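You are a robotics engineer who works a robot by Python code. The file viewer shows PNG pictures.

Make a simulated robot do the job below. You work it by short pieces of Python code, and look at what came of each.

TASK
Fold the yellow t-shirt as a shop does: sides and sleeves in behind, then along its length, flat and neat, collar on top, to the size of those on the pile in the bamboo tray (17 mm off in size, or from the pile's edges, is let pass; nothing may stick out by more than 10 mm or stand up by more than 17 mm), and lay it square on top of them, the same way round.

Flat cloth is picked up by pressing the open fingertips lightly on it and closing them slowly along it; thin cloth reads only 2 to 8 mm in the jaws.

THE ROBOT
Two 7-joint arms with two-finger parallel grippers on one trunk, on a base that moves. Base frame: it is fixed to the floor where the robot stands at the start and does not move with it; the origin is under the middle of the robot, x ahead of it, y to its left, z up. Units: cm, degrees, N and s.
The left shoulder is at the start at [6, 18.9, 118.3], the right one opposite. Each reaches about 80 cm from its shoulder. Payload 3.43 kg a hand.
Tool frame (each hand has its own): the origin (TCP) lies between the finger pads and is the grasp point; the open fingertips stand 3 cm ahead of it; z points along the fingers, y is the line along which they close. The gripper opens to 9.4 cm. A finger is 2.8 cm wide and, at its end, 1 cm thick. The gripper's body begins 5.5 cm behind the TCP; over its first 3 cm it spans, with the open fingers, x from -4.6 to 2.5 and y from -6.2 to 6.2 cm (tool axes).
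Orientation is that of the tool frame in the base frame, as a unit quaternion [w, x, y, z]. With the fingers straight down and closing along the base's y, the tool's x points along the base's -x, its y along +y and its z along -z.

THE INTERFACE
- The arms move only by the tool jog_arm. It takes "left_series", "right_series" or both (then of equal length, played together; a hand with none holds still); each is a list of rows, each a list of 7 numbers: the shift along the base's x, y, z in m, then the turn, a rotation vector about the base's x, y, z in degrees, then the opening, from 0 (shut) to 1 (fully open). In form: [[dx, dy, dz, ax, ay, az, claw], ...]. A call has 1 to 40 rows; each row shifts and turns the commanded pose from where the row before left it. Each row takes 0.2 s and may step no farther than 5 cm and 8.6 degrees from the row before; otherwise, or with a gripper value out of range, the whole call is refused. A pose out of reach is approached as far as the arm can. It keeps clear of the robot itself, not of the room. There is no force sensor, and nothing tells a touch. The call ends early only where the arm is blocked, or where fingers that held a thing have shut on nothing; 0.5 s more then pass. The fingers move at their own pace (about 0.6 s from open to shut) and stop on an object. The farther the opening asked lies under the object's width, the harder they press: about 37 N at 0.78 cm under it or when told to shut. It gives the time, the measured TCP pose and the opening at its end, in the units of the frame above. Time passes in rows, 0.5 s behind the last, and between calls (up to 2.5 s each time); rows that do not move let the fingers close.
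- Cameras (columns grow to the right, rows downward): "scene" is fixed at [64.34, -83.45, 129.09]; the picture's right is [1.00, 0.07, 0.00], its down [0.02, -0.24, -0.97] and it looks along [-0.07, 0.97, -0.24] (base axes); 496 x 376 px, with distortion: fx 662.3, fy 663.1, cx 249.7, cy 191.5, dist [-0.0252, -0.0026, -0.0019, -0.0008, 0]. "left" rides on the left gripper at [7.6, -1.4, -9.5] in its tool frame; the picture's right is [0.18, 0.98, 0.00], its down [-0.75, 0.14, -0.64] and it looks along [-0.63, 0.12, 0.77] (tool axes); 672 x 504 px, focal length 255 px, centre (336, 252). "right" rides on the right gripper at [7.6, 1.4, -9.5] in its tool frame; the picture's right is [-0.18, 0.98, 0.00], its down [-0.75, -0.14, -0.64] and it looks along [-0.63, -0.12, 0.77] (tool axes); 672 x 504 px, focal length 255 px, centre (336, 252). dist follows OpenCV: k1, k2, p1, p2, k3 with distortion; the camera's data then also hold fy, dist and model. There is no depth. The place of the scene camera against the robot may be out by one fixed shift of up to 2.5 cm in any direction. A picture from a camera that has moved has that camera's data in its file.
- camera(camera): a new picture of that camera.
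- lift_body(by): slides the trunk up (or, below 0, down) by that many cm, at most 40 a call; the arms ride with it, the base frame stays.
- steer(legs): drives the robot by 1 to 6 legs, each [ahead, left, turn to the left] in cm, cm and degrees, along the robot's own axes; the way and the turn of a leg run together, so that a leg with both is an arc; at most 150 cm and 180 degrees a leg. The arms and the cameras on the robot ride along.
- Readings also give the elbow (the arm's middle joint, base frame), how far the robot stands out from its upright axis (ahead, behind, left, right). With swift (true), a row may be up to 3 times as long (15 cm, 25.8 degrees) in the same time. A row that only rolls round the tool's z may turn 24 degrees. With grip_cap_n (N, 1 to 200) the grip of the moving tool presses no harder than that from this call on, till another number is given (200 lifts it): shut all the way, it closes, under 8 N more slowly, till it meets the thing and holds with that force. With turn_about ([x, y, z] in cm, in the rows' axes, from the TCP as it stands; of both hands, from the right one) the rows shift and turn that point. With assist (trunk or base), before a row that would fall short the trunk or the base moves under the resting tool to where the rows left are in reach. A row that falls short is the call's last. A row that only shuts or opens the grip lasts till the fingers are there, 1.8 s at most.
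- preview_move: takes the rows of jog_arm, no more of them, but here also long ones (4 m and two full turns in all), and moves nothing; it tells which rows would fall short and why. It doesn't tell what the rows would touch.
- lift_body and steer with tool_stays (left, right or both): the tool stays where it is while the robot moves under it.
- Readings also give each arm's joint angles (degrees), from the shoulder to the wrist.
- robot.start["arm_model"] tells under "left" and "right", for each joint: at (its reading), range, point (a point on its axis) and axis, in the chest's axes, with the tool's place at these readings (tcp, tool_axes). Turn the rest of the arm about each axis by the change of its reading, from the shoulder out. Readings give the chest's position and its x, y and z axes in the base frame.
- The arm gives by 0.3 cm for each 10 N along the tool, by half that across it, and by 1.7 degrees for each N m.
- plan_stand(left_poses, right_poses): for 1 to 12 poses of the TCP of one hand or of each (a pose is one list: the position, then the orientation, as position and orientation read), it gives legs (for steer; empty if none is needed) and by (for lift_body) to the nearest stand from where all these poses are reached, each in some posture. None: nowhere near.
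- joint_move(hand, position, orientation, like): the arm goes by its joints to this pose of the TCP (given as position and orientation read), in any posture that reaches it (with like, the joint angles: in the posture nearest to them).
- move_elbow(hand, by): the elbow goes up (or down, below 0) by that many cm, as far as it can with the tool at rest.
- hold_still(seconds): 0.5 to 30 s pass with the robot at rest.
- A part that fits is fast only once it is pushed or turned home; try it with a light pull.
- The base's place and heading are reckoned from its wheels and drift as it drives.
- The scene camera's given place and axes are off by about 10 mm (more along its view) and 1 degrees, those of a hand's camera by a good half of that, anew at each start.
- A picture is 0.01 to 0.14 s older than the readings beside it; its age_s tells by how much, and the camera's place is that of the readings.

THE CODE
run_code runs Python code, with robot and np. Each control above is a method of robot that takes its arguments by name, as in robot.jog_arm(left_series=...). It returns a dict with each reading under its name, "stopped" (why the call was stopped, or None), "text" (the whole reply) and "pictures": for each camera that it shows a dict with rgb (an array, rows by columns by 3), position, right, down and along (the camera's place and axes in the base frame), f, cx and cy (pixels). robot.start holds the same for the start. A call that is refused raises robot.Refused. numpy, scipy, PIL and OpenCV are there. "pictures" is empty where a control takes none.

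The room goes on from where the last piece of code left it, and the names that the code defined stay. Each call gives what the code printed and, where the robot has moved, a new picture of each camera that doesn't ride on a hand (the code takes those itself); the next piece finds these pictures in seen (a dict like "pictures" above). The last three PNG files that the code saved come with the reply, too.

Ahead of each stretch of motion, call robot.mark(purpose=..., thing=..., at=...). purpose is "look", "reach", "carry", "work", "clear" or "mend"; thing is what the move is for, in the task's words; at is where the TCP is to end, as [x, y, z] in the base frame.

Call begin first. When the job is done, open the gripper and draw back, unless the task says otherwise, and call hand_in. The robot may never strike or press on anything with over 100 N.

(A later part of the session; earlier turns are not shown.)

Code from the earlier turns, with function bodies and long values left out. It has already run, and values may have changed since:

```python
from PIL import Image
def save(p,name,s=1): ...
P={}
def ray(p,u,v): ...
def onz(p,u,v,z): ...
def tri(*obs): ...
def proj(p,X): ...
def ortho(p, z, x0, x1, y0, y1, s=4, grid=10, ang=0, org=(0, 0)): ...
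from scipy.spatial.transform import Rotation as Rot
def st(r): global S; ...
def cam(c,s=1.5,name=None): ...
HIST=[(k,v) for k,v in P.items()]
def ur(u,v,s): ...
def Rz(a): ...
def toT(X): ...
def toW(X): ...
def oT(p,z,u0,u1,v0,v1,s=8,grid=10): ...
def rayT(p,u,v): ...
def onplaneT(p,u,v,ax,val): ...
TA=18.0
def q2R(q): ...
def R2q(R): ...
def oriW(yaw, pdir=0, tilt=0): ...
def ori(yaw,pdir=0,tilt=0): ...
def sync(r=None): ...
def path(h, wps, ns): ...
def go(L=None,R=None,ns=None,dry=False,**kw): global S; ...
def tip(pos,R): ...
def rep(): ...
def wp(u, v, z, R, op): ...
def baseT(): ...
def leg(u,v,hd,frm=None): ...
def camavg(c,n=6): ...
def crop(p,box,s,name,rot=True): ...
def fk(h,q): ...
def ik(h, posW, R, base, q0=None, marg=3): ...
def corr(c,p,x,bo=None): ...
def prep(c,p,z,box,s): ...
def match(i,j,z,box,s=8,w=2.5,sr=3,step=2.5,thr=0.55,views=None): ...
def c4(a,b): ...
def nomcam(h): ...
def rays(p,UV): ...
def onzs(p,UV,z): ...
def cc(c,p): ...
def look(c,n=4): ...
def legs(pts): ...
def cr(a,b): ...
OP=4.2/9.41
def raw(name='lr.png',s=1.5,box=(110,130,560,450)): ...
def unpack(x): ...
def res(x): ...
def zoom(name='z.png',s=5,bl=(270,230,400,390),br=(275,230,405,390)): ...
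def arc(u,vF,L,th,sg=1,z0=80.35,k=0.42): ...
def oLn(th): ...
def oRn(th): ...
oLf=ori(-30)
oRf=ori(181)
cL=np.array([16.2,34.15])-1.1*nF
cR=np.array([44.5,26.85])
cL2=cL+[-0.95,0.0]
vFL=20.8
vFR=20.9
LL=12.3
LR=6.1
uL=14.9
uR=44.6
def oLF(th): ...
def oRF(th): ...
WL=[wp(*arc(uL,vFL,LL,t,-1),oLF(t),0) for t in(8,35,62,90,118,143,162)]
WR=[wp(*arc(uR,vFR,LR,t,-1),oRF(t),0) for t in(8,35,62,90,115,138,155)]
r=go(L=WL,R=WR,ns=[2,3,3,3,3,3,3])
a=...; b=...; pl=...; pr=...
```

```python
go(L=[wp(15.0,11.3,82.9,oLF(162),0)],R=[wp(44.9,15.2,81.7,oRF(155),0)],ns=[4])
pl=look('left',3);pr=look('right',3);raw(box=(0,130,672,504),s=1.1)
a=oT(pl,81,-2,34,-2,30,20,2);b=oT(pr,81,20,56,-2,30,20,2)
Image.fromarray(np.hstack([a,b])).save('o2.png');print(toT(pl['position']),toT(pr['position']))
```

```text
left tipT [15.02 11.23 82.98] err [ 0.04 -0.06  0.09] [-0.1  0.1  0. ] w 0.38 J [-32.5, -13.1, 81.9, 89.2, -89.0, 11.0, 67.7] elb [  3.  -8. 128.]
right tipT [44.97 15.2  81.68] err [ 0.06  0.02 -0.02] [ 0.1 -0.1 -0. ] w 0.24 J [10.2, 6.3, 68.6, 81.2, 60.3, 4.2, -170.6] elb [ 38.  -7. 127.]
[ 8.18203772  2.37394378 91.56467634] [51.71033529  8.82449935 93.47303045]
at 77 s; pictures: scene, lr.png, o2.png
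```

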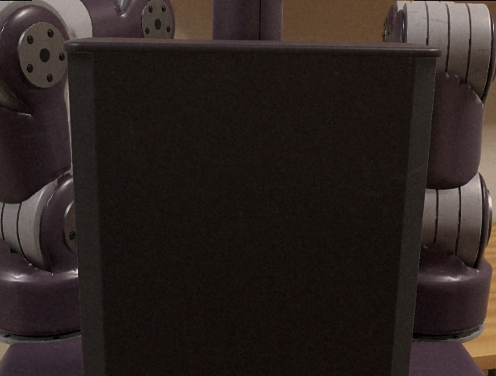

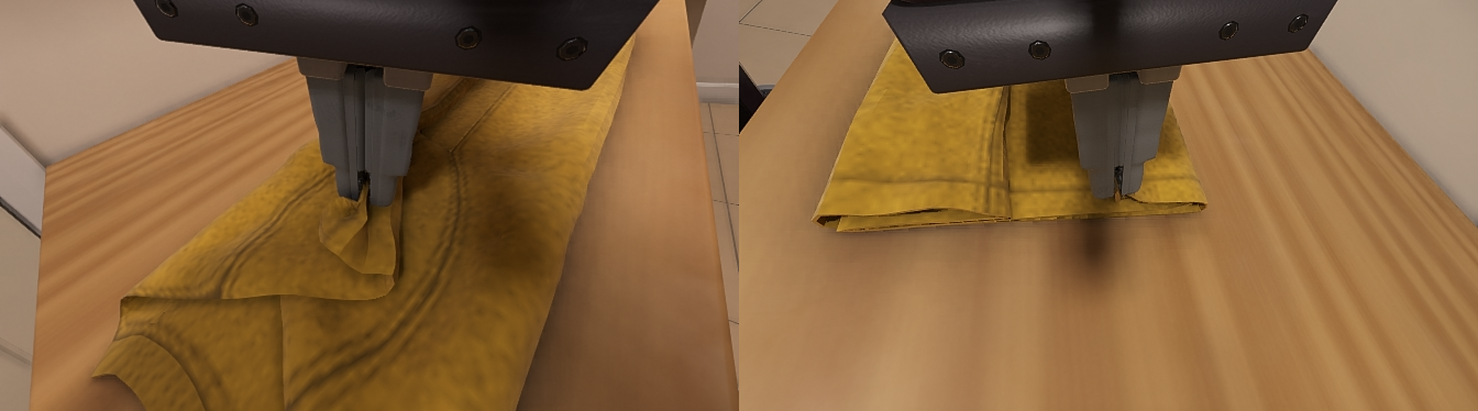

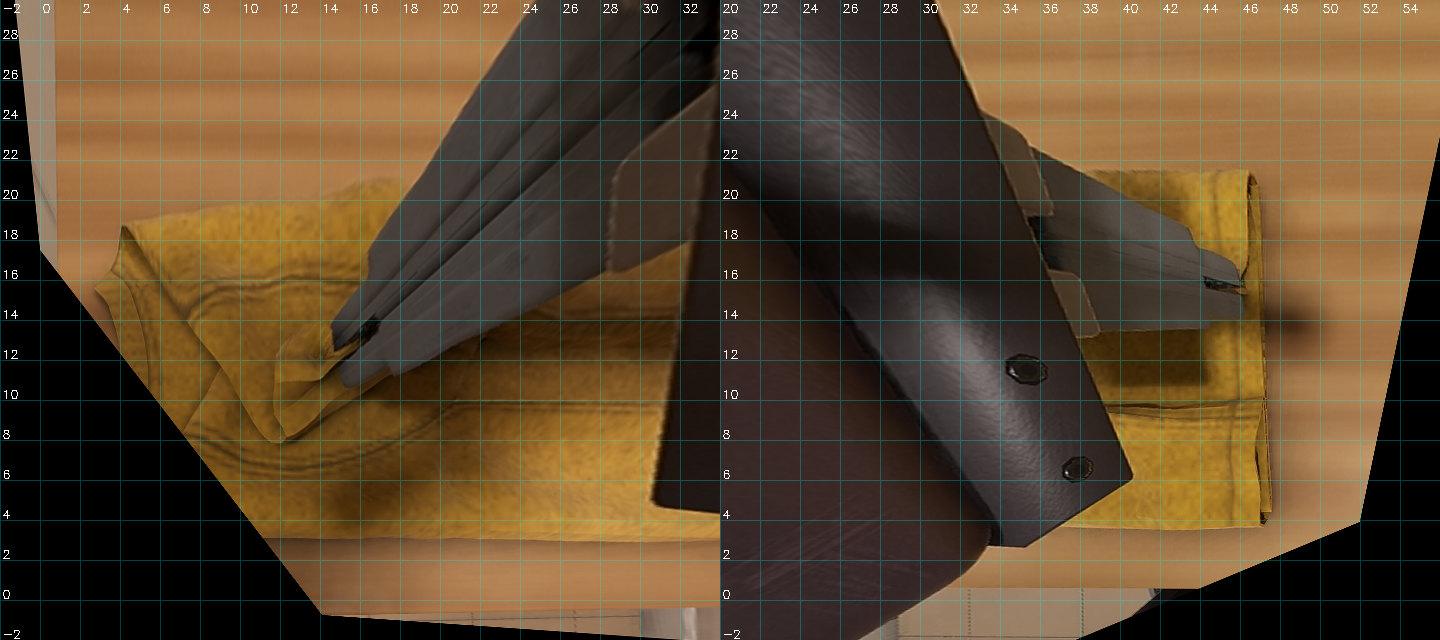

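```python
def oLx(t): return ori(26,68,t)
r=go(L=[wp(15,13.6,87.5,oLx(18),0),wp(15,17.6,89.9,oLx(12),0),wp(15,13.9,87.0,oLx(14),0),wp(15.0,11.9,83.1,oLx(16),0)],ns=[3,3,3,3])
if r:
    pl=look('left',3);pr=look('right',3);raw(box=(0,130,672,504),s=1.1)
    a=oT(pl,81,-2,34,-2,30,20,2);b=oT(pr,81,20,56,-2,30,20,2)
    Image.fromarray(np.hstack([a,b])).save('o2.png');print(toT(pl['position']),toT(pr['position']))
```

```text
left tipT [15.   11.81 83.19] err [ 0.02 -0.09  0.09] [ 0.1 -0.2 -0.2] w 0.38 J [-27.2, 7.0, 54.2, 101.8, -70.7, 4.2, 43.0] elb [  6.  -3. 131.]
right tipT [44.97 15.12 81.67] err [ 0.09 -0.05 -0.03] [-0.1 -0.   0. ] w 0.24 J [10.3, 6.1, 68.8, 81.2, 60.3, 4.3, -170.6] elb [ 38.  -7. 127.]
[ 7.88706102  4.6615896  93.05544881] [51.73606366  8.77415143 93.47305795]
at 80 s; pictures: scene, lr.png, o2.png
```

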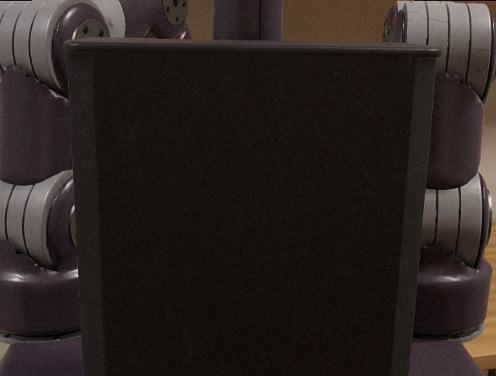

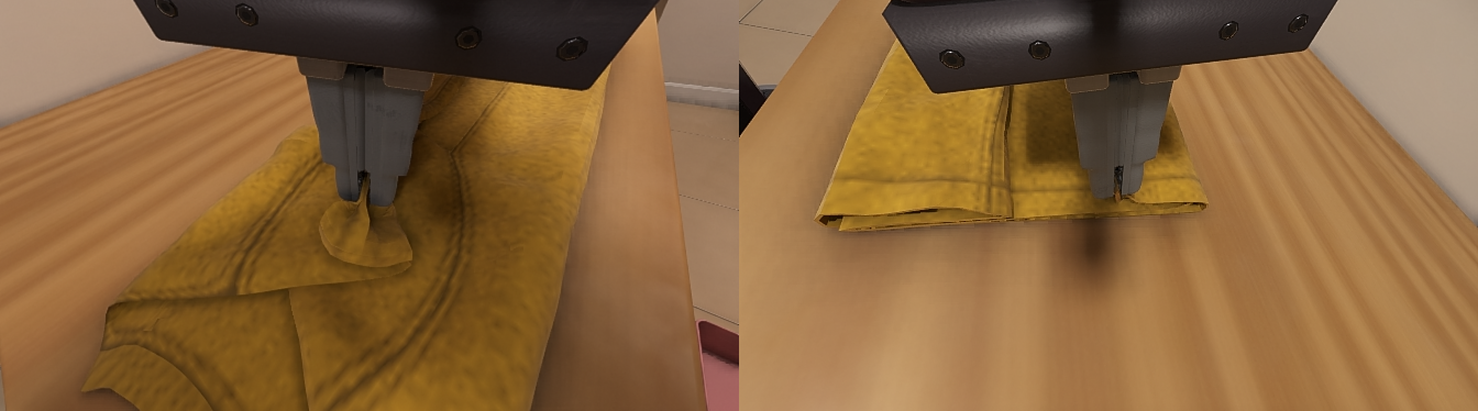

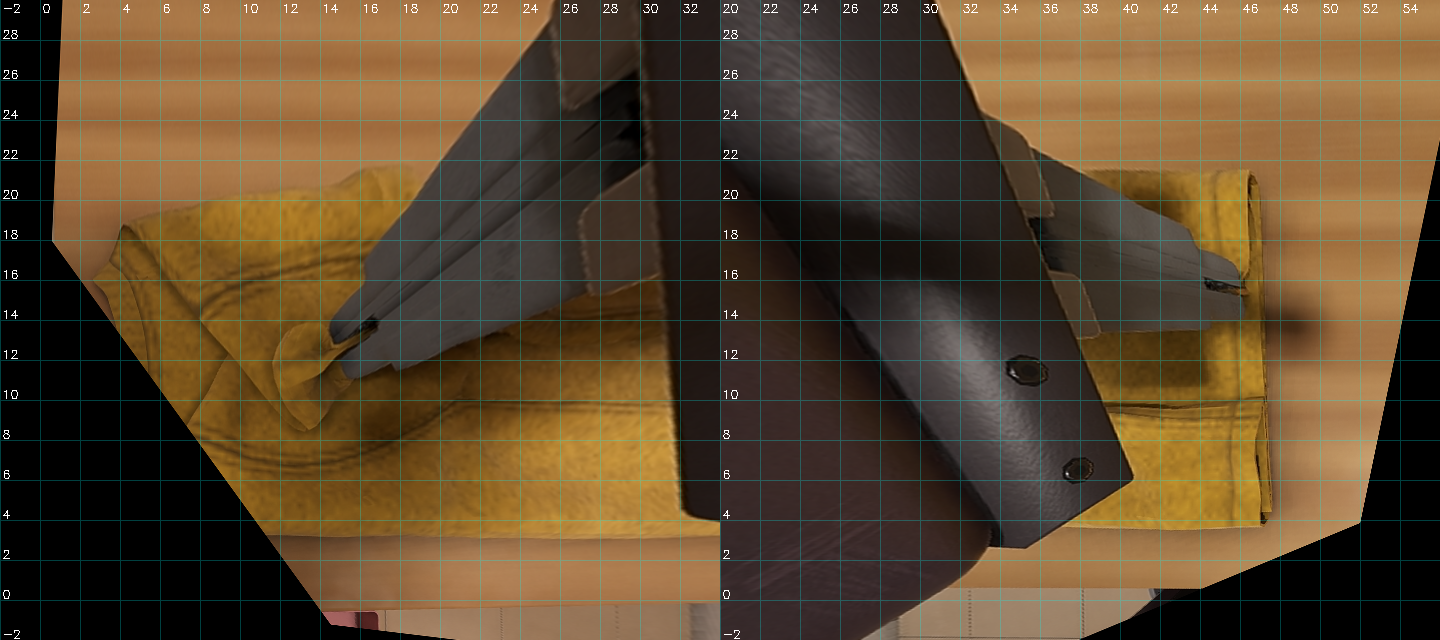

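```python
robot.mark(purpose='clear',thing='far side and sleeve of the yellow t-shirt',at=list(toW([10,12,99]).round(1)))
r=go(L=[wp(15,11.7,83.3,oLx(15),2.6/9.41),wp(16.3,8.8,84.0,ori(24,68,6),3.2/9.41),wp(9,12,96,ori(5),OP)],
   R=[wp(44.9,15.1,82.2,ori(180,80,20),2.6/9.41),wp(44.9,11.8,83.0,ori(178,80,8),3.2/9.41),wp(41,13,96,ori(178),OP)],ns=[3,4,6])
if r:
    pl=look('left',4);pr=look('right',4);raw(box=(0,130,672,504),s=1.1)
    a=oT(pl,80.9,-2,52,-3,27,26,2);b=oT(pr,80.9,-2,52,-3,27,26,2)
    Image.fromarray(np.vstack([a,b])).save('o2.png')
```

```text
left tipT [ 8.97 11.89 96.04] err [-0.01 -0.11  0.04] [-0.1 -0.2 -0. ] w 4.18 J [-15.4, 22.0, -5.9, 128.7, 0.4, 35.2, -60.2] elb [  1.  -5. 140.]
right tipT [41.   12.95 96.02] err [ 0.01 -0.04  0.02] [-0.1 -0.1 -0.1] w 4.03 J [3.4, 28.4, -4.5, 115.1, -0.2, 40.9, -100.9] elb [ 36.  -7. 138.]
at 84 s; pictures: scene, lr.png, o2.png
```

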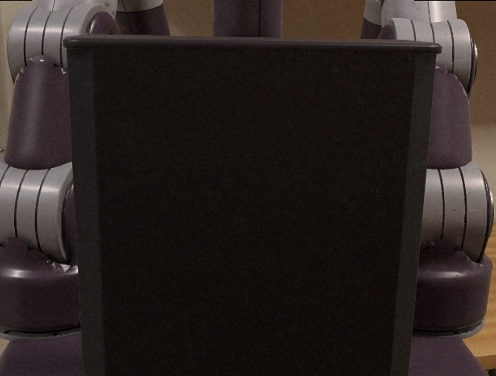

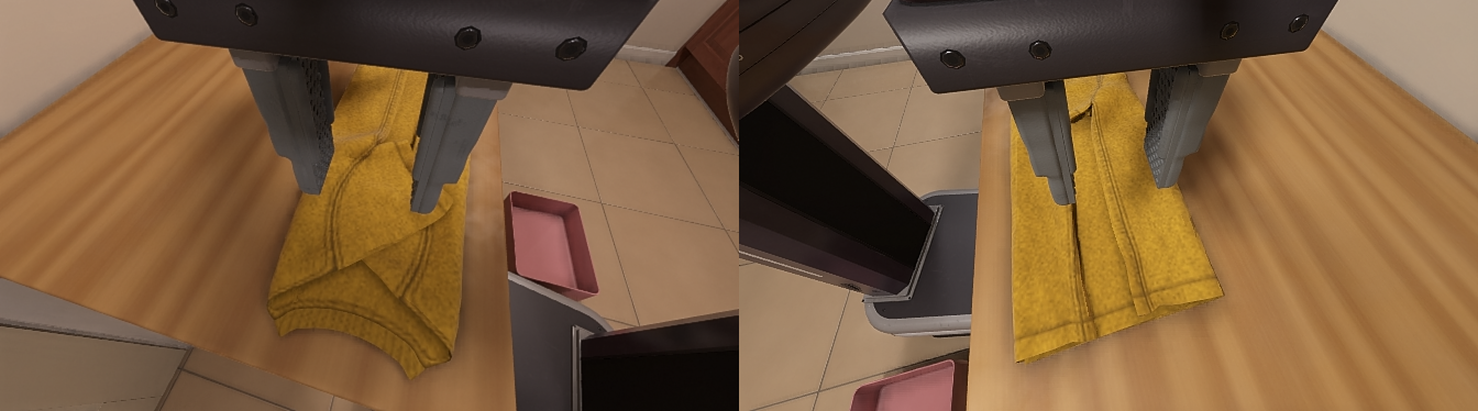

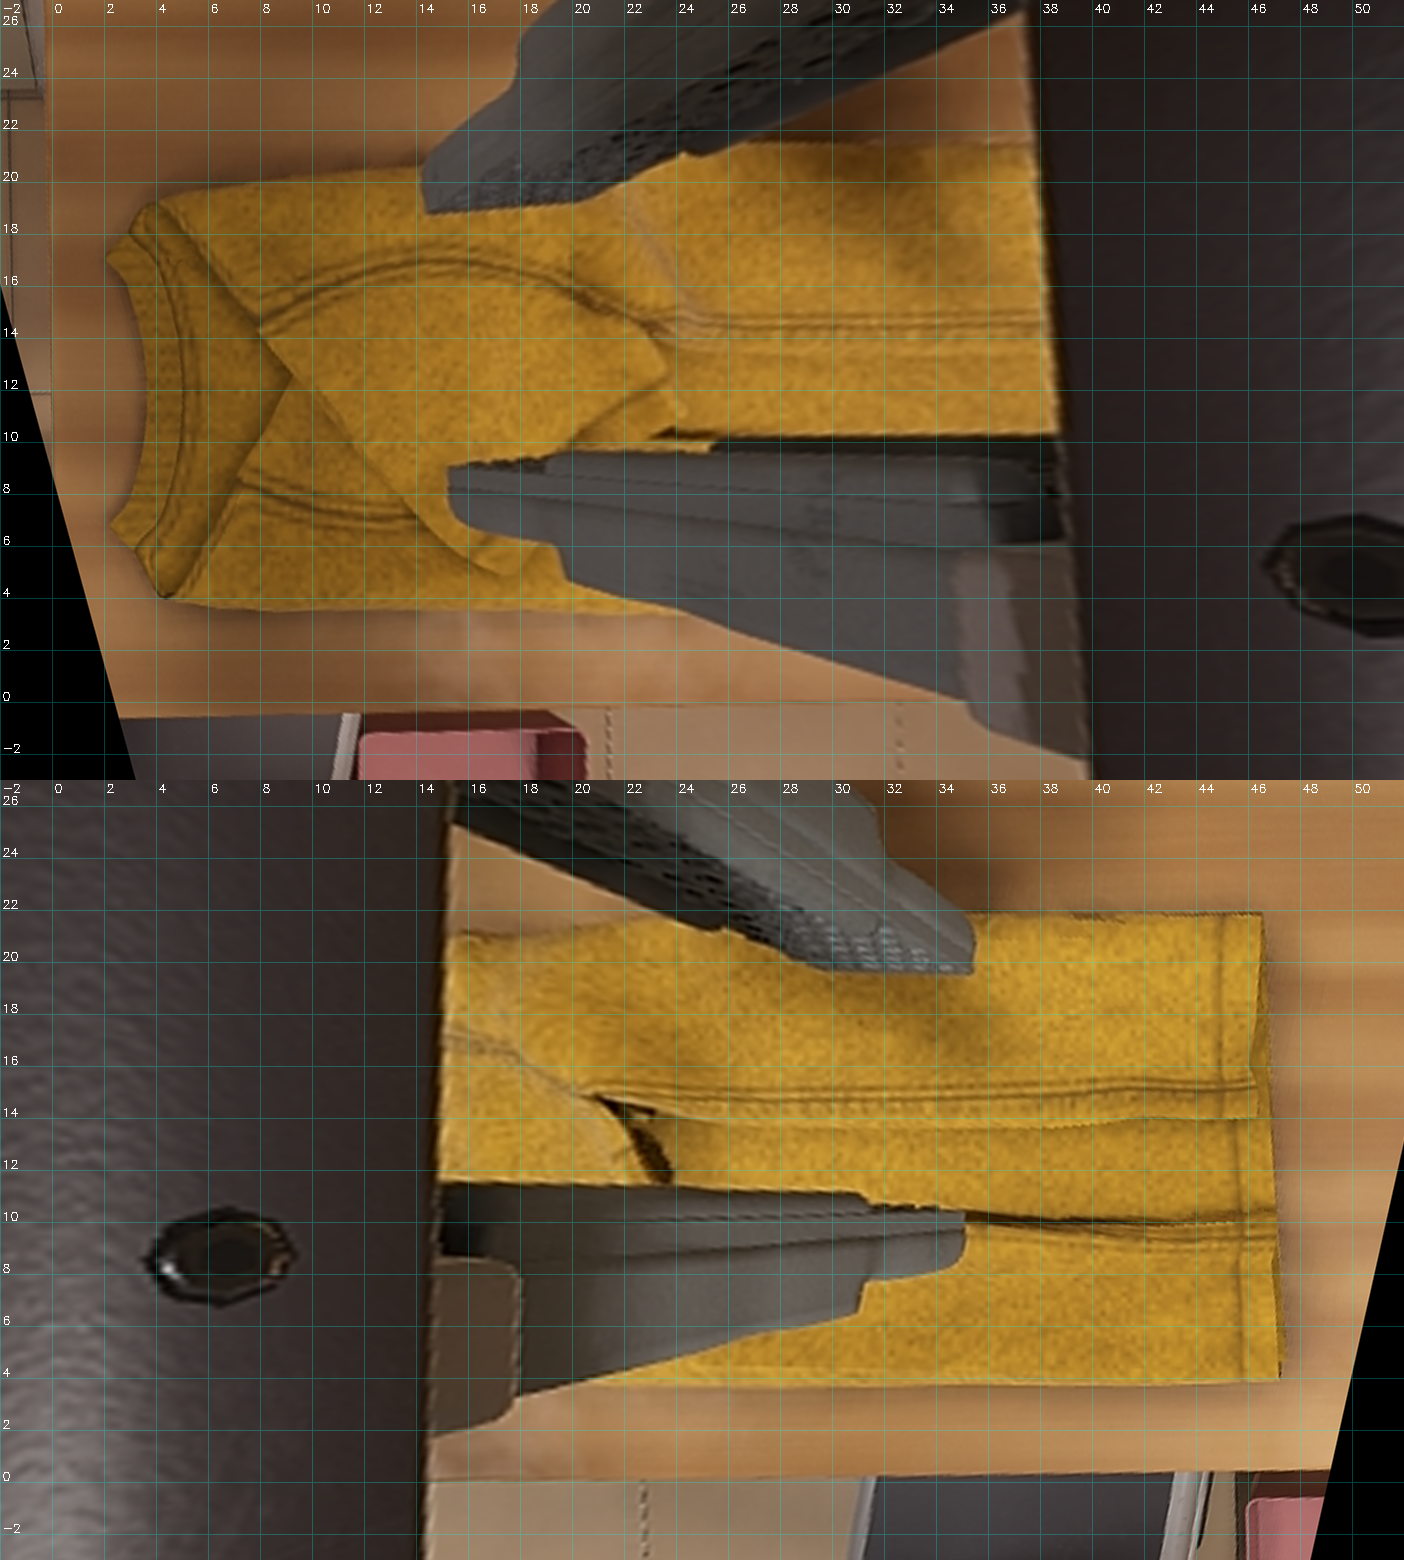

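```python
robot.mark(purpose='work',thing='far shoulder fold of the yellow t-shirt',at=list(toW([8.3,13.4,83.3]).round(1)))
oS=ori(0)
go(L=[wp(8.4,13.3,83,oS,5.9/9.41),wp(8.4,13.3,80.45,oS,5.9/9.41)],ns=[5,3])
pl=look('left',3)
crop(P['left'],(130,150,560,480),3,'z.png')
Image.fromarray(oT(pl,80.7,-2,22,0,26,36,2)).save('o2.png')
```

```text
left tipT [ 8.42 13.24 80.51] err [ 0.04 -0.04  0.06] [-0.1 -0.   0.1] w 5.88 J [-13.7, 43.2, 5.5, 121.5, 0.3, 9.8, -66.7] elb [  5.   6. 130.]
right tipT [41.02 12.93 95.99] err [ 0.03 -0.05 -0.01] [-0.1 -0.1 -0.1] w 4.03 J [3.4, 28.3, -4.4, 115.3, -0.2, 40.8, -101.0] elb [ 36.  -7. 138.]
at 86 s; pictures: scene, z.png, o2.png
```

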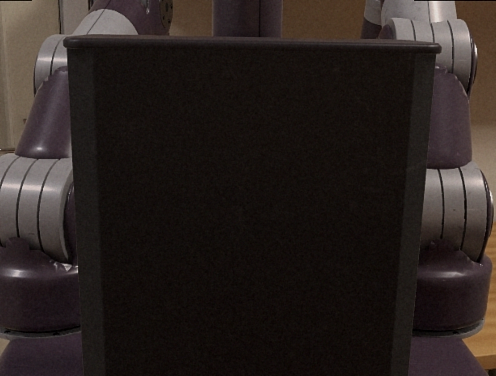

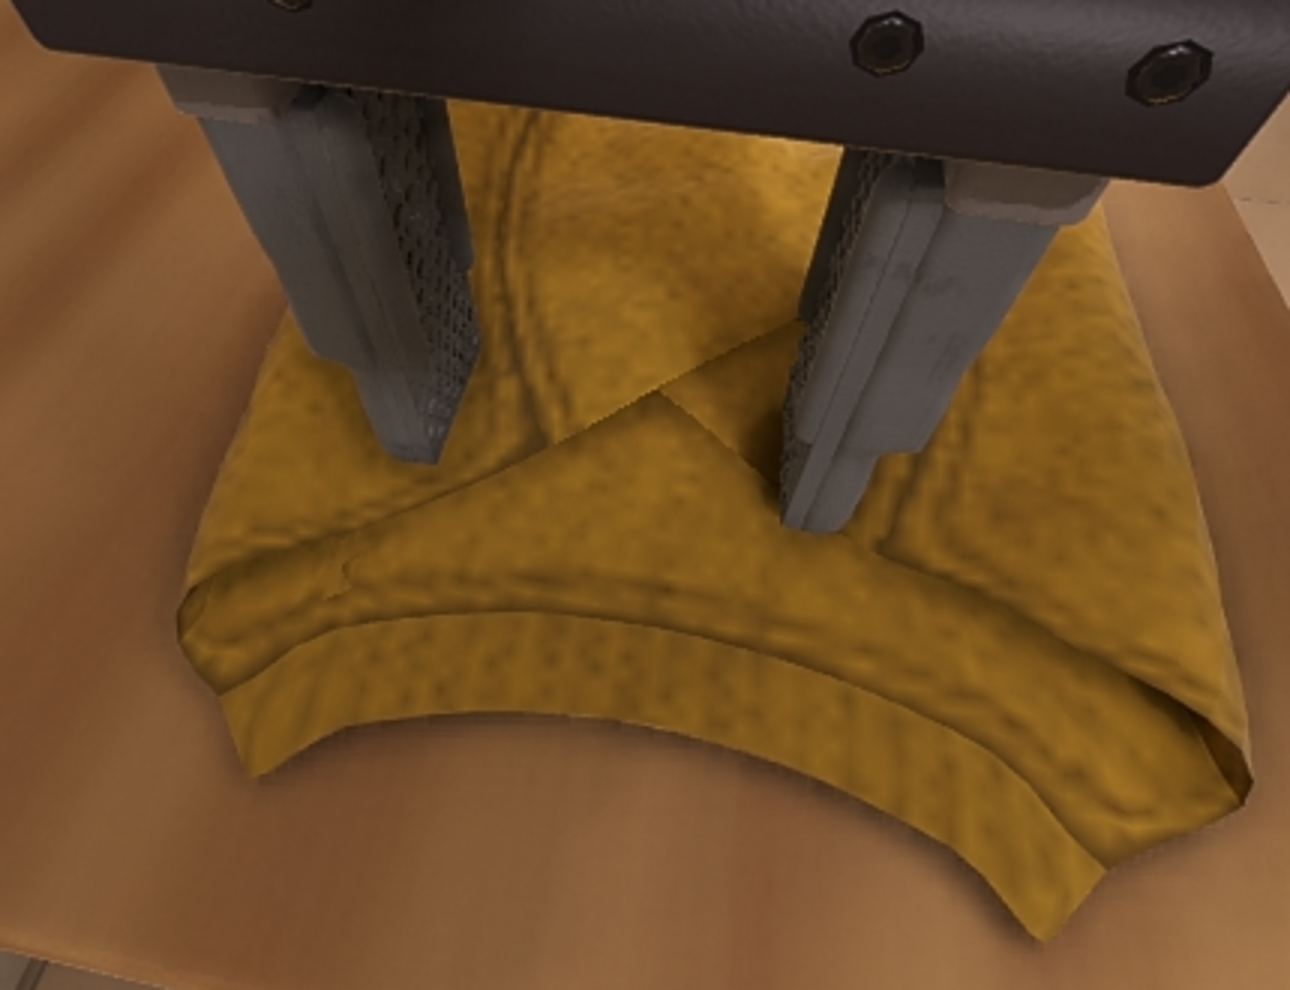

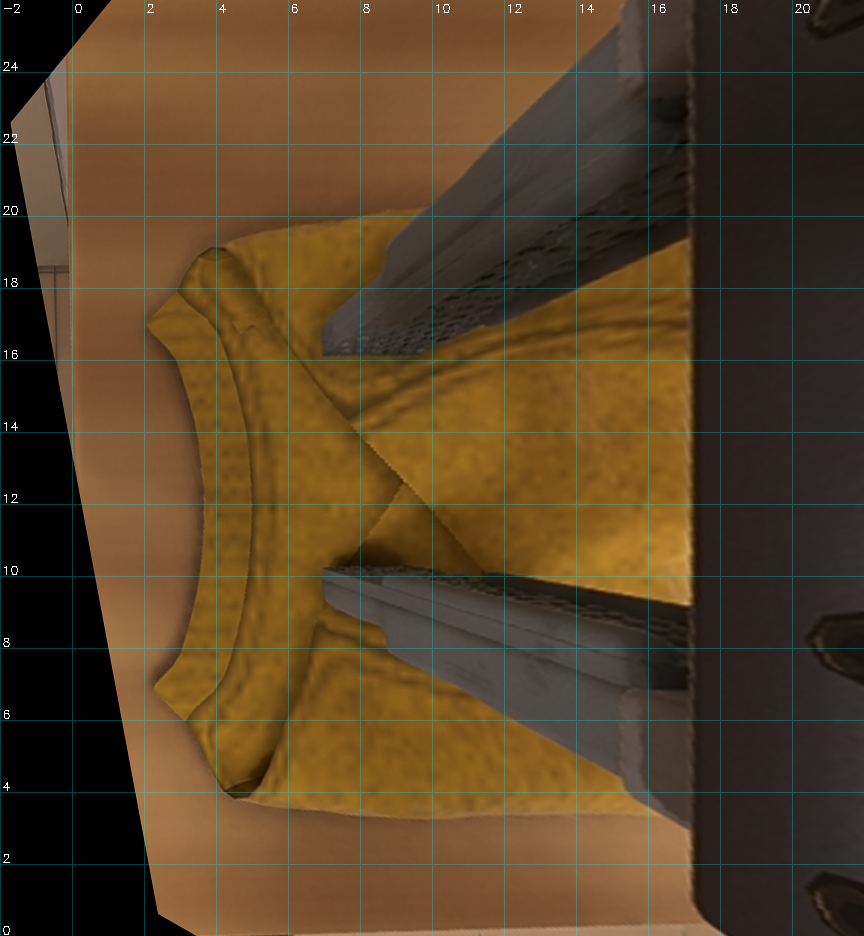

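```python
go(L=[wp(8.4,13.3,80.1,oS,5.9/9.41),wp(8.3,14.05,80.1,oS,7.4/9.41)],ns=[1,4])
pl=look('left',3)
crop(P['left'],(130,150,560,480),3,'z.png')
Image.fromarray(oT(pl,80.7,-2,22,0,26,36,2)).save('o2.png')
```

```text
left tipT [ 8.33 13.94 80.3 ] err [ 0.06 -0.09  0.2 ] [-0.2 -0.  -0.1] w 7.37 J [-13.0, 44.1, 5.3, 120.0, 0.6, 10.7, -67.6] elb [  5.   6. 130.]
right tipT [41.03 12.92 95.98] err [ 0.04 -0.06 -0.02] [-0.1 -0.1 -0.1] w 4.03 J [3.4, 28.4, -4.4, 115.2, -0.2, 40.8, -101.0] elb [ 36.  -7. 138.]
at 87 s; pictures: scene, z.png, o2.png
```

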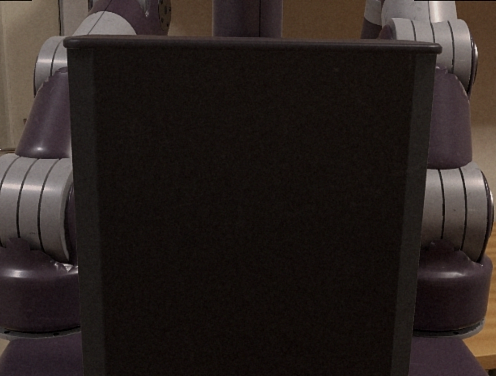

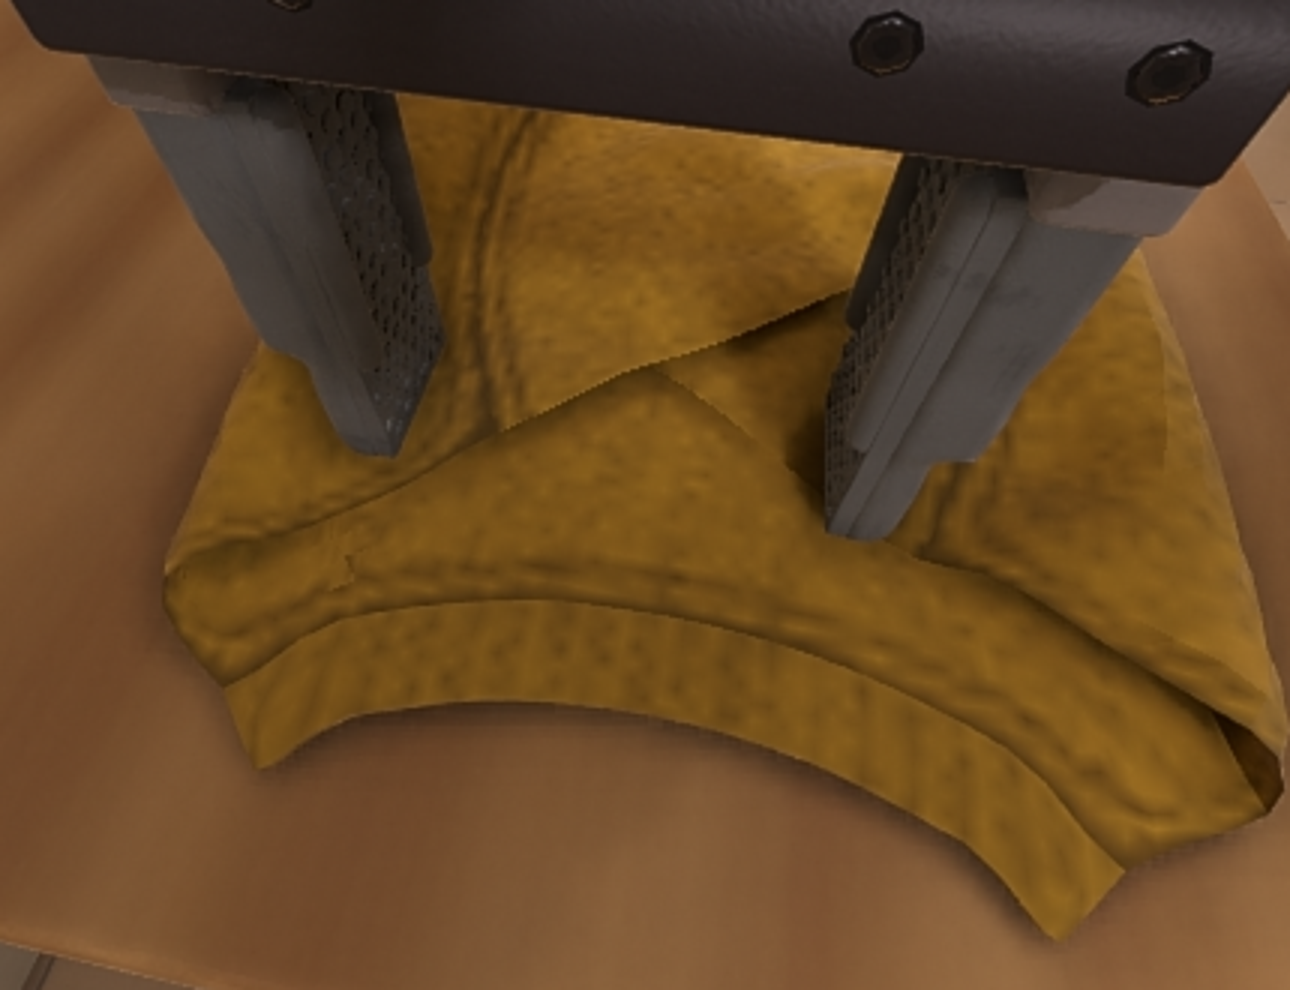

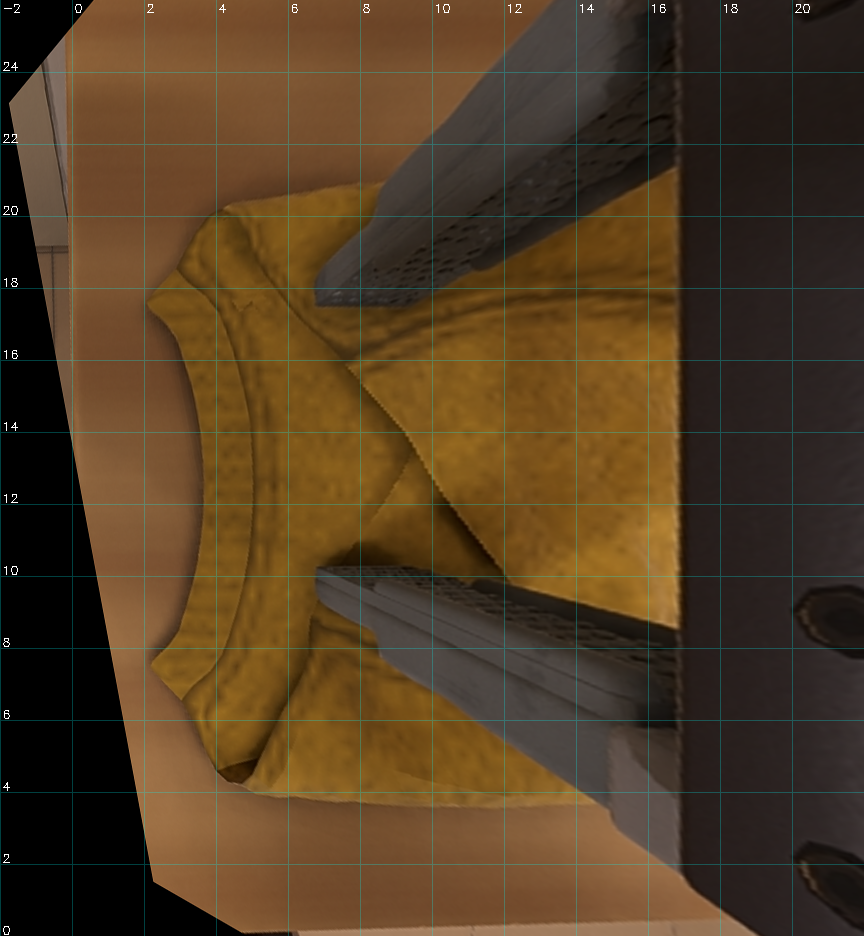

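```python
go(L=[wp(8.25,14.35,80.1,oS,8.9/9.41),wp(8.25,14.35,83.5,oS,8.9/9.41),wp(10,12,93,ori(15),7/9.41)],ns=[4,3,4])
pl=look('left',3)
Image.fromarray(oT(pl,80.9,-2,42,-2,28,30,2)).save('o2.png')
```

```text
left tipT [10.06 11.91 93.11] err [ 0.09 -0.07  0.11] [ 0.1  0.  -0.1] w 7.01 J [-17.3, 24.4, -1.0, 126.5, -0.1, 29.8, -47.8] elb [  2.  -3. 138.]
right tipT [41.03 12.9  96.  ] err [ 0.05 -0.08  0.  ] [-0.1 -0.1 -0.1] w 4.03 J [3.4, 28.4, -4.5, 115.1, -0.2, 40.9, -101.0] elb [ 36.  -7. 138.]
at 89 s; pictures: scene, o2.png
```

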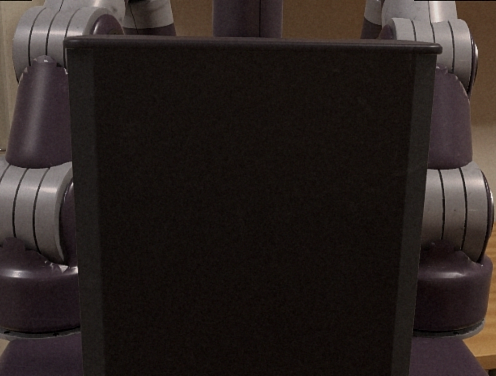

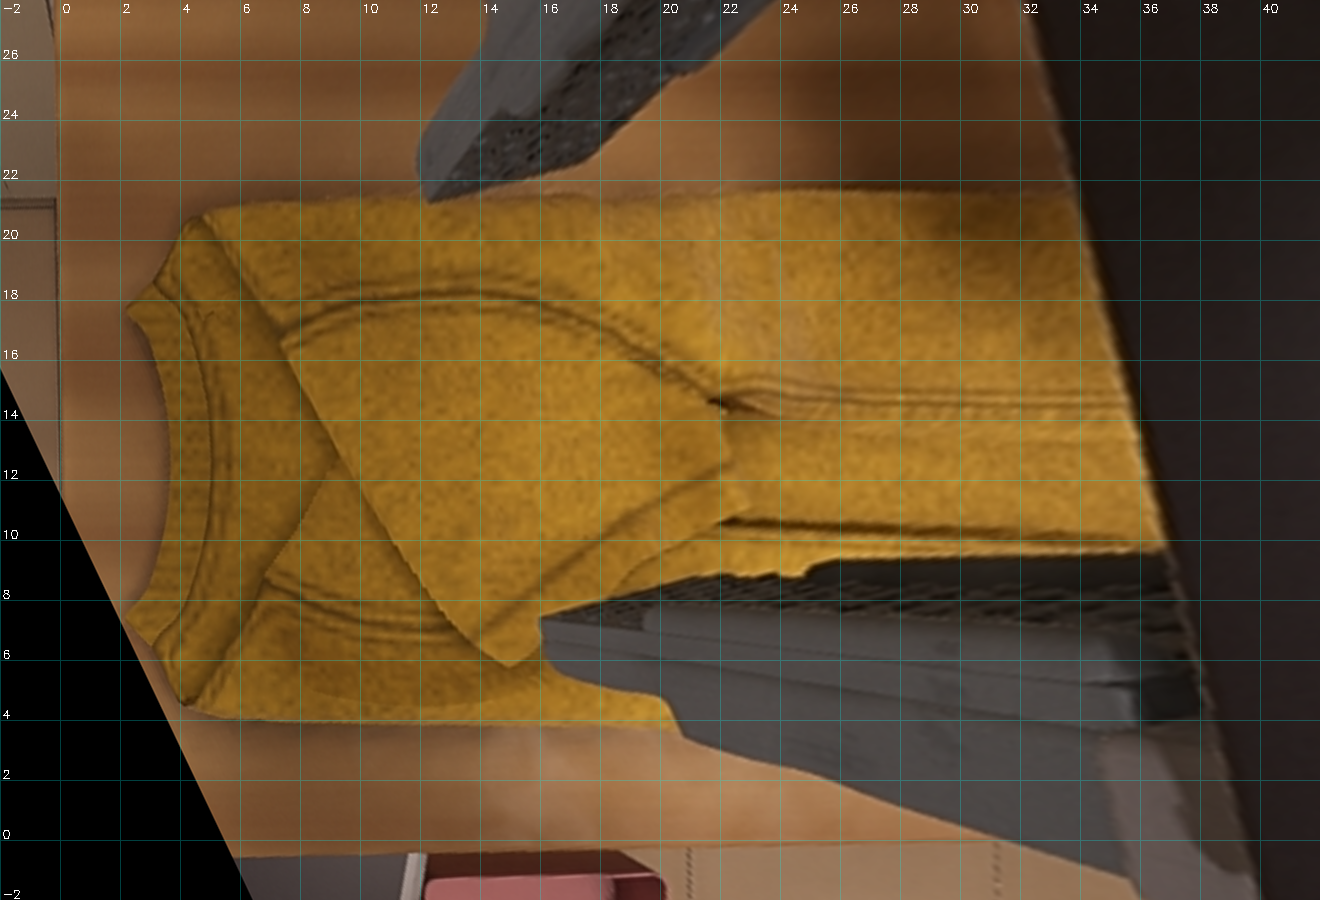

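```python
def segd(a0,a1,b0,b1):
    t=np.linspace(0,1,25)[:,None];A=a0+(a1-a0)*t;B_=b0+(b1-b0)*t
    return np.linalg.norm(A[:,None]-B_[None],axis=2).min()
def chain(h,w,B):
    e,q,pts=ik(h,w[0],w[1],B,q0=np.array(S[h+'_joint angles'],float),marg=0.5)
    return e,q,np.vstack([pts[1:],toT(w[0]+w[1].apply([0,0,-6]))])
def clear(wl,wr,B):
    el,ql,A=chain('left',wl,B);er,qr,C=chain('right',wr,B)
    d=[(round(segd(A[i],A[i+1],C[j],C[j+1]),1),i,j) for i in range(6) for j in range(6)]
    return round(el,2),round(er,2),ql.round(0),qr.round(0),min(d)
for zs in(110.8,118):
  for tl,tr in((5,8),(10,5),(10,10),(15,5),(15,0)):
    wl=wp(46,5.8,80.2,ori(90,90,tl),OP);wr=wp(45.4,19.9,80.2,ori(90,-90,tr),OP)
    print(zs,tl,tr,clear(wl,wr,(12.8,-26.2,80.3,zs)))
    if zs<111: go(L=[wp(20,4,90,ori(70,60,10),OP),wp(40,4,85,wl[1],OP),wl],R=[wp(45,19.9,86,wr[1],OP),wp(45,19.9,83,wr[1],OP),wr],ns=[12,8,4],dry=True)
```

```text
110.8 5 8 (0.0, 0.0, array([-58.,  77., -10.,  61.,  -6.,  50.,  71.]), array([  6.,  63.,  -4.,  84.,  -3.,  44., -13.]), (np.float64(7.6), 2, 1))
preview: left hand would fall short: row 20 (row 20: the arm would meet the other arm; short by 2.1 cm and 2.0 degrees; another posture of the arm reaches the last pose; with assist the robot looks for a place from which the rows are in reach)
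110.8 10 5 (0.0, 0.0, array([-60.,  75.,  -9.,  64., -13.,  47.,  78.]), array([  6.,  61.,  -3.,  88.,  -2.,  39., -14.]), (np.float64(7.3), 2, 1))
preview: left hand would fall short: row 19 (row 19: the arm would meet the other arm; short by 1.0 cm and 1.0 degrees; another posture of the arm reaches the last pose; with assist the robot looks for a place from which the rows are in reach)
110.8 10 10 (0.0, 0.0, array([-60.,  75.,  -9.,  64., -13.,  47.,  78.]), array([  5.,  65.,  -5.,  82.,  -4.,  48., -13.]), (np.float64(6.3), 2, 1))
preview: left hand would fall short: row 18, 20 (row 18: the arm would meet the other arm; short by 1.6 cm and 1.0 degrees; another posture of the arm reaches the last pose; with assist the robot looks for a place from which the rows are in reach)
110.8 15 5 (0.0, 0.0, array([-62.,  75., -10.,  67., 160., -45., -94.]), array([  6.,  61.,  -3.,  88.,  -2.,  39., -14.]), (np.float64(6.5), 2, 1))
preview: left hand would fall short: row 18 (row 18: the arm would meet the other arm; short by 2.0 cm and 2.0 degrees; another posture of the arm reaches the last pose; with assist the robot looks for a place from which the rows are in reach)
110.8 15 0 (0.0, 0.0, array([-62.,  75., -10.,  67., 160., -45., -94.]), array([  7.,  58.,  -2.,  93.,  -0.,  31., -16.]), (np.float64(7.3), 2, 1))
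preview: left hand would fall short: row 18 (row 18: the arm would meet the other arm; short by 1.0 cm and 1.0 degrees; another posture of the arm reaches the last pose; with assist the robot looks for a place from which the rows are in reach)
118 5 8 (0.0, 0.0, array([-58.,  88., -10.,  53.,  -6.,  48.,  72.]), array([  6.,  73.,  -3.,  78.,  -3.,  39., -13.]), (np.float64(9.3), 2, 1))
118 10 5 (0.96, 0.0, array([-60.,  87., -12.,  61., 163., -42., -98.]), array([  6.,  71.,  -2.,  82.,  -3.,  34., -14.]), (np.float64(8.8), 2, 1))
118 10 10 (0.96, 0.0, array([-60.,  87., -12.,  61., 163., -42., -98.]), array([  5.,  75.,  -4.,  76.,  -4.,  43., -12.]), (np.float64(7.7), 2, 1))
118 15 5 (0.0, 0.0, array([-62.,  86., -10.,  60., 158., -42., -93.]), array([  6.,  71.,  -2.,  82.,  -3.,  34., -14.]), (np.float64(8.6), 2, 1))
118 15 0 (0.0, 0.0, array([-62.,  86., -10.,  60., 158., -42., -93.]), array([  7.,  68.,  -0.,  87.,  -0.,  25., -16.]), (np.float64(9.5), 2, 1))
at 89 s; pictures: scene
```

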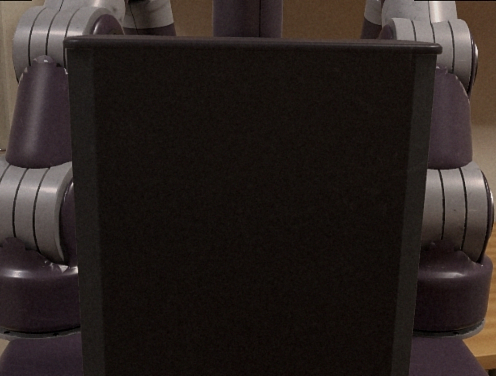

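```python
ppc=cc('right',HIST[26][1])
Image.fromarray(oT(ppc,84.2,100,130,-3,28,32,2)).save('o1.png')
for sk,tl,tr in((0,18,12),(8,16,10),(8,20,14),(14,14,9),(14,17,11)):
    oLh=ori(-90-sk,90-sk,tl);oRh=ori(90,90,tr)
    wl=wp(45.4,20.2,80.5,oLh,OP);wr=wp(46,6.2,80.4,oRh,OP)
    print(sk,tl,tr,clear(wl,wr,(12.8,-26.2,80.3,110.8)))
    go(L=[wp(30,21,92,ori(-45,60,12),OP),wp(45.4,20.2,83,oLh,OP),wl],R=[wp(45,5,91,ori(120,90,8),OP),wp(46,6.2,83,oRh,OP),wr],ns=[8,8,3],dry=True)
```

```text
0 18 12 (0.57, 0.0, array([ -49.,   88.,  -12.,   41.,  -19.,   54., -111.]), array([ 19.,   7.,  63.,  95.,  54.,   7., -82.]), (np.float64(10.4), 3, 3))
preview: left hand would fall short: row 15 (row 15: joint 6 at its end (1 is at the shoulder); short by 1.7 cm and 5.0 degrees; no clear posture reaches the last pose from here; it does with the base 10.0 cm ahead and 0.0 to the left; with assist the robot looks for a place from which the rows are in reach)
8 16 10 (0.16, 0.0, array([ -48.,   89.,  -12.,   40.,  -15.,   54., -123.]), array([ 18.,  14.,  54., 100.,  51.,   6., -78.]), (np.float64(10.8), 3, 3))
preview: left hand would fall short: row 15 (row 15: joint 6 at its end (1 is at the shoulder); short by 0.4 cm and 1.0 degrees; no clear posture reaches the last pose from here; it does with the base 7.1 cm ahead and -7.1 to the left and the trunk moved by 15.0; with assist the robot looks for a place from which the rows are in reach)
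8 20 14 (0.0, 0.0, array([ -49.,   86.,  -12.,   46.,  -21.,   49., -117.]), array([ 20.,   1.,  71.,  91.,  57.,   8., -85.]), (np.float64(11.0), 3, 4))
preview: every row is in reach
14 14 9 (0.2, 0.0, array([ -47.,   88.,  -12.,   39.,  -12.,   54., -131.]), array([ 18.,  17.,  49., 103.,  49.,   5., -76.]), (np.float64(11.4), 3, 3))
preview: left hand would fall short: row 15 (row 15: joint 6 at its end (1 is at the shoulder); short by 0.4 cm and 1.0 degrees; no clear posture reaches the last pose from here; it does with the base 0.0 cm ahead and -10.0 to the left and the trunk moved by -15.0; it does with the tool turned by [2.0, -29.0, -7.0] degrees about the base axes; with assist the robot looks for a place from which the rows are in reach)
14 17 11 (0.0, 0.0, array([ -48.,   86.,  -12.,   45.,  -15.,   50., -128.]), array([ 18.,  10.,  59.,  97.,  52.,   6., -80.]), (np.float64(11.3), 3, 3))
preview: every row is in reach
at 89 s; pictures: scene, o1.png
```

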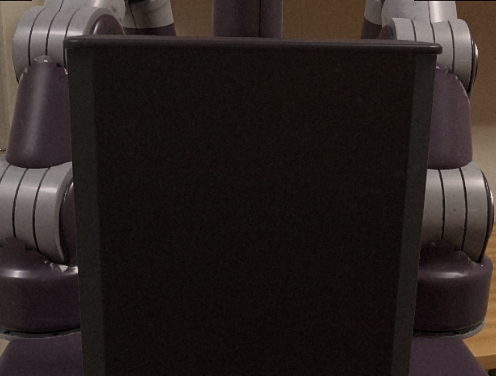

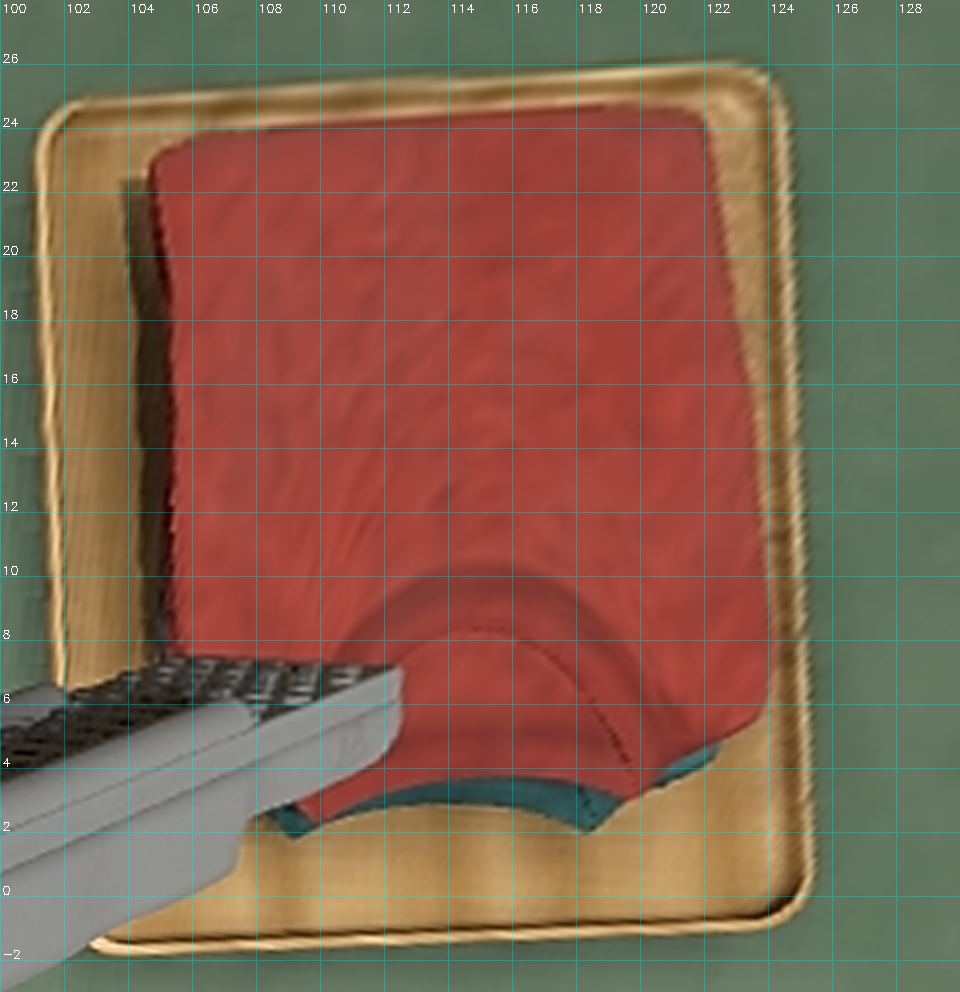

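```python
oLh=ori(-102,78,18);oRh=ori(90,90,12)
robot.mark(purpose='reach',thing='hem of the yellow t-shirt',at=list(toW([45.6,19.5,83.4]).round(1)))
r=go(L=[wp(30,21,92,ori(-45,60,12),OP),wp(45.3,20.2,83,oLh,OP)],R=[wp(45,5,91,ori(120,90,8),OP),wp(46,6.2,83,oRh,OP)],ns=[8,8])
if r:
    pl=look('left',3);pr=look('right',3);raw()
    a=oT(pl,80.5,32,56,0,26,28,2);b=oT(pr,80.5,32,56,0,26,28,2)
    Image.fromarray(np.hstack([a,b])).save('o2.png')
```

```text
left tipT [45.39 20.09 83.11] err [ 0.12 -0.08  0.11] [-0.1  0.   0.1] w 4.15 J [-48.4, 80.7, -10.6, 48.5, -16.9, 50.0, -124.1] elb [ 22.  -1. 115.]
right tipT [46.02  6.12 82.95] err [ 0.05 -0.06 -0.04] [-0.3  0.3  0.1] w 4.03 J [18.9, 12.6, 45.7, 108.4, 63.2, 6.6, -91.3] elb [ 41.  -7. 132.]
at 93 s; pictures: scene, lr.png, o2.png
```

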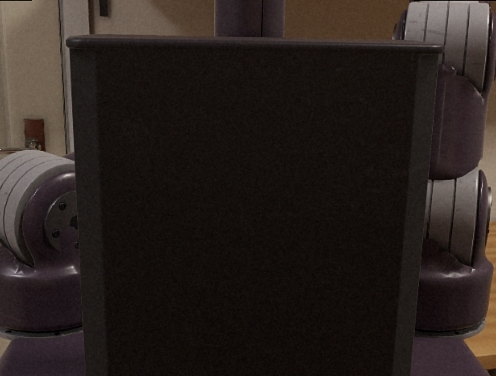

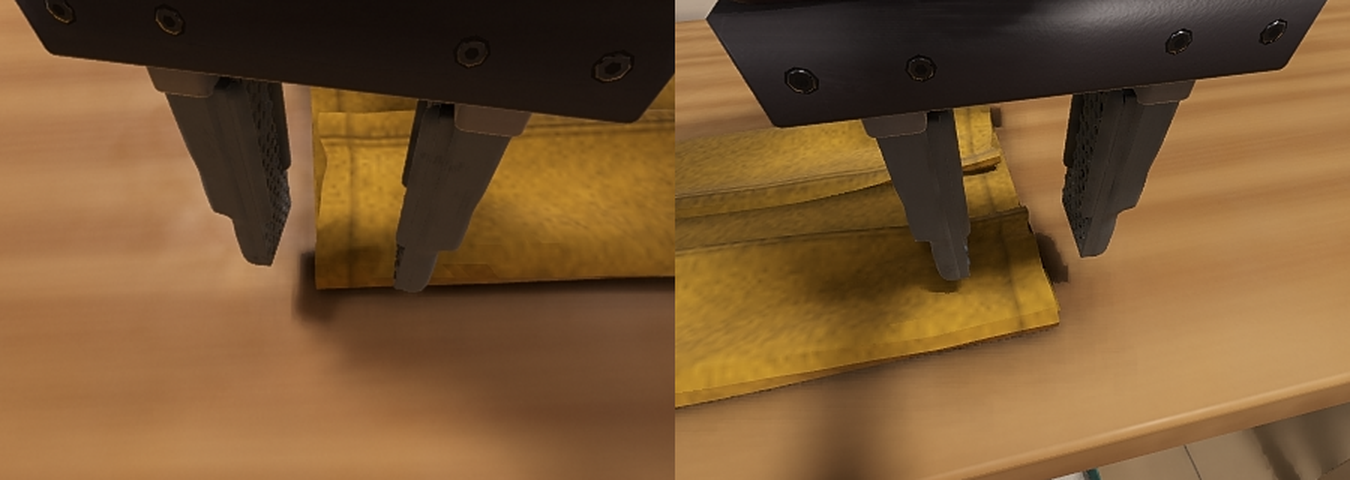

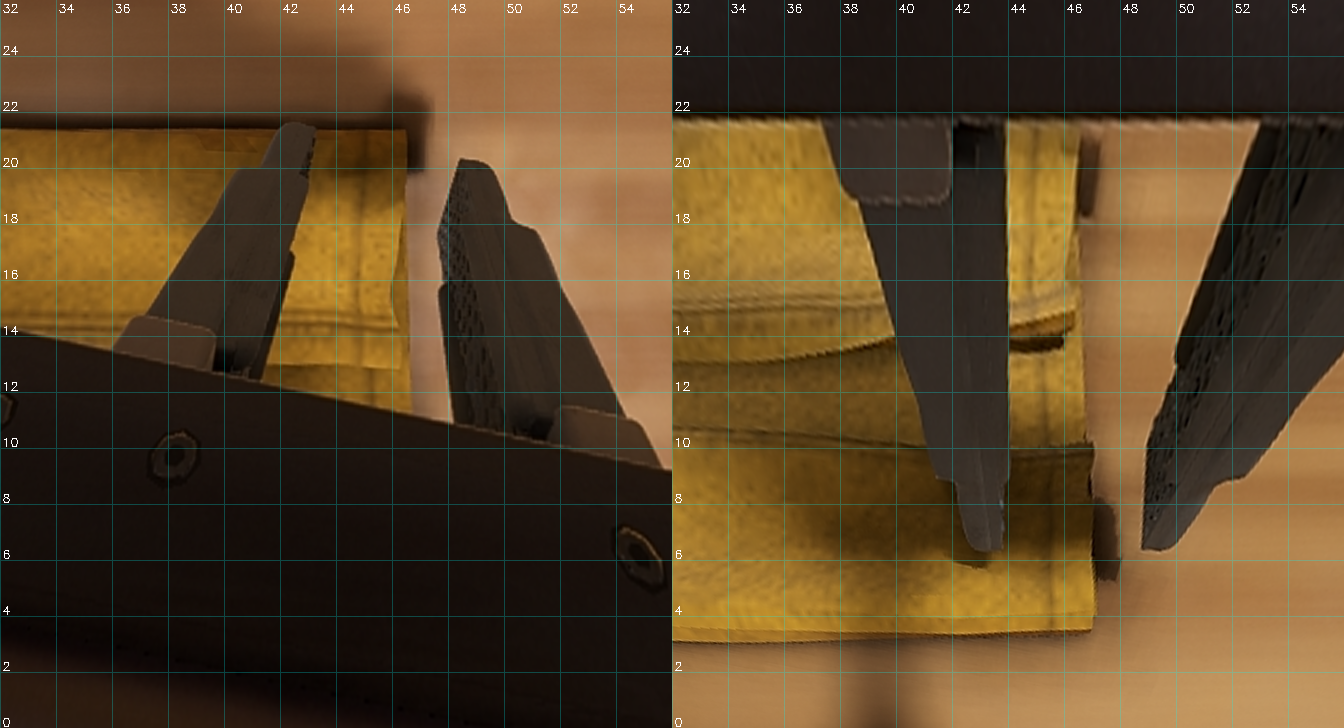

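```python
def tl(R,pdir,a):
    ax=np.array([np.sin(np.radians(pdir+TA)),-np.cos(np.radians(pdir+TA)),0]); return Rot.from_rotvec(ax*np.radians(a))*R
oLp=tl(ori(-102,78,19),168,3);oRp=tl(ori(90,90,12),180,3)
hL=np.array([45.5,20.0]);hR=np.array([46.0,6.1])
r=go(L=[wp(*hL,80.25,oLp,OP)],R=[wp(*hR,80.2,oRp,OP)],ns=[4])
if r: pl=look('left',3);pr=look('right',3);raw()
```

```text
left tipT [45.58 19.94 80.43] err [ 0.09 -0.04  0.18] [ 0.  -0.1  0.1] w 4.15 J [-49.6, 87.8, -11.2, 39.9, -19.6, 54.0, -122.6] elb [ 23.  -1. 112.]
right tipT [46.03  6.02 80.4 ] err [ 0.07 -0.05  0.2 ] [-0.4  0.3  0.1] w 4.06 J [21.2, 13.6, 53.8, 100.0, 64.8, 9.9, -94.7] elb [ 42.  -7. 129.]
at 95 s; pictures: scene, lr.png
```

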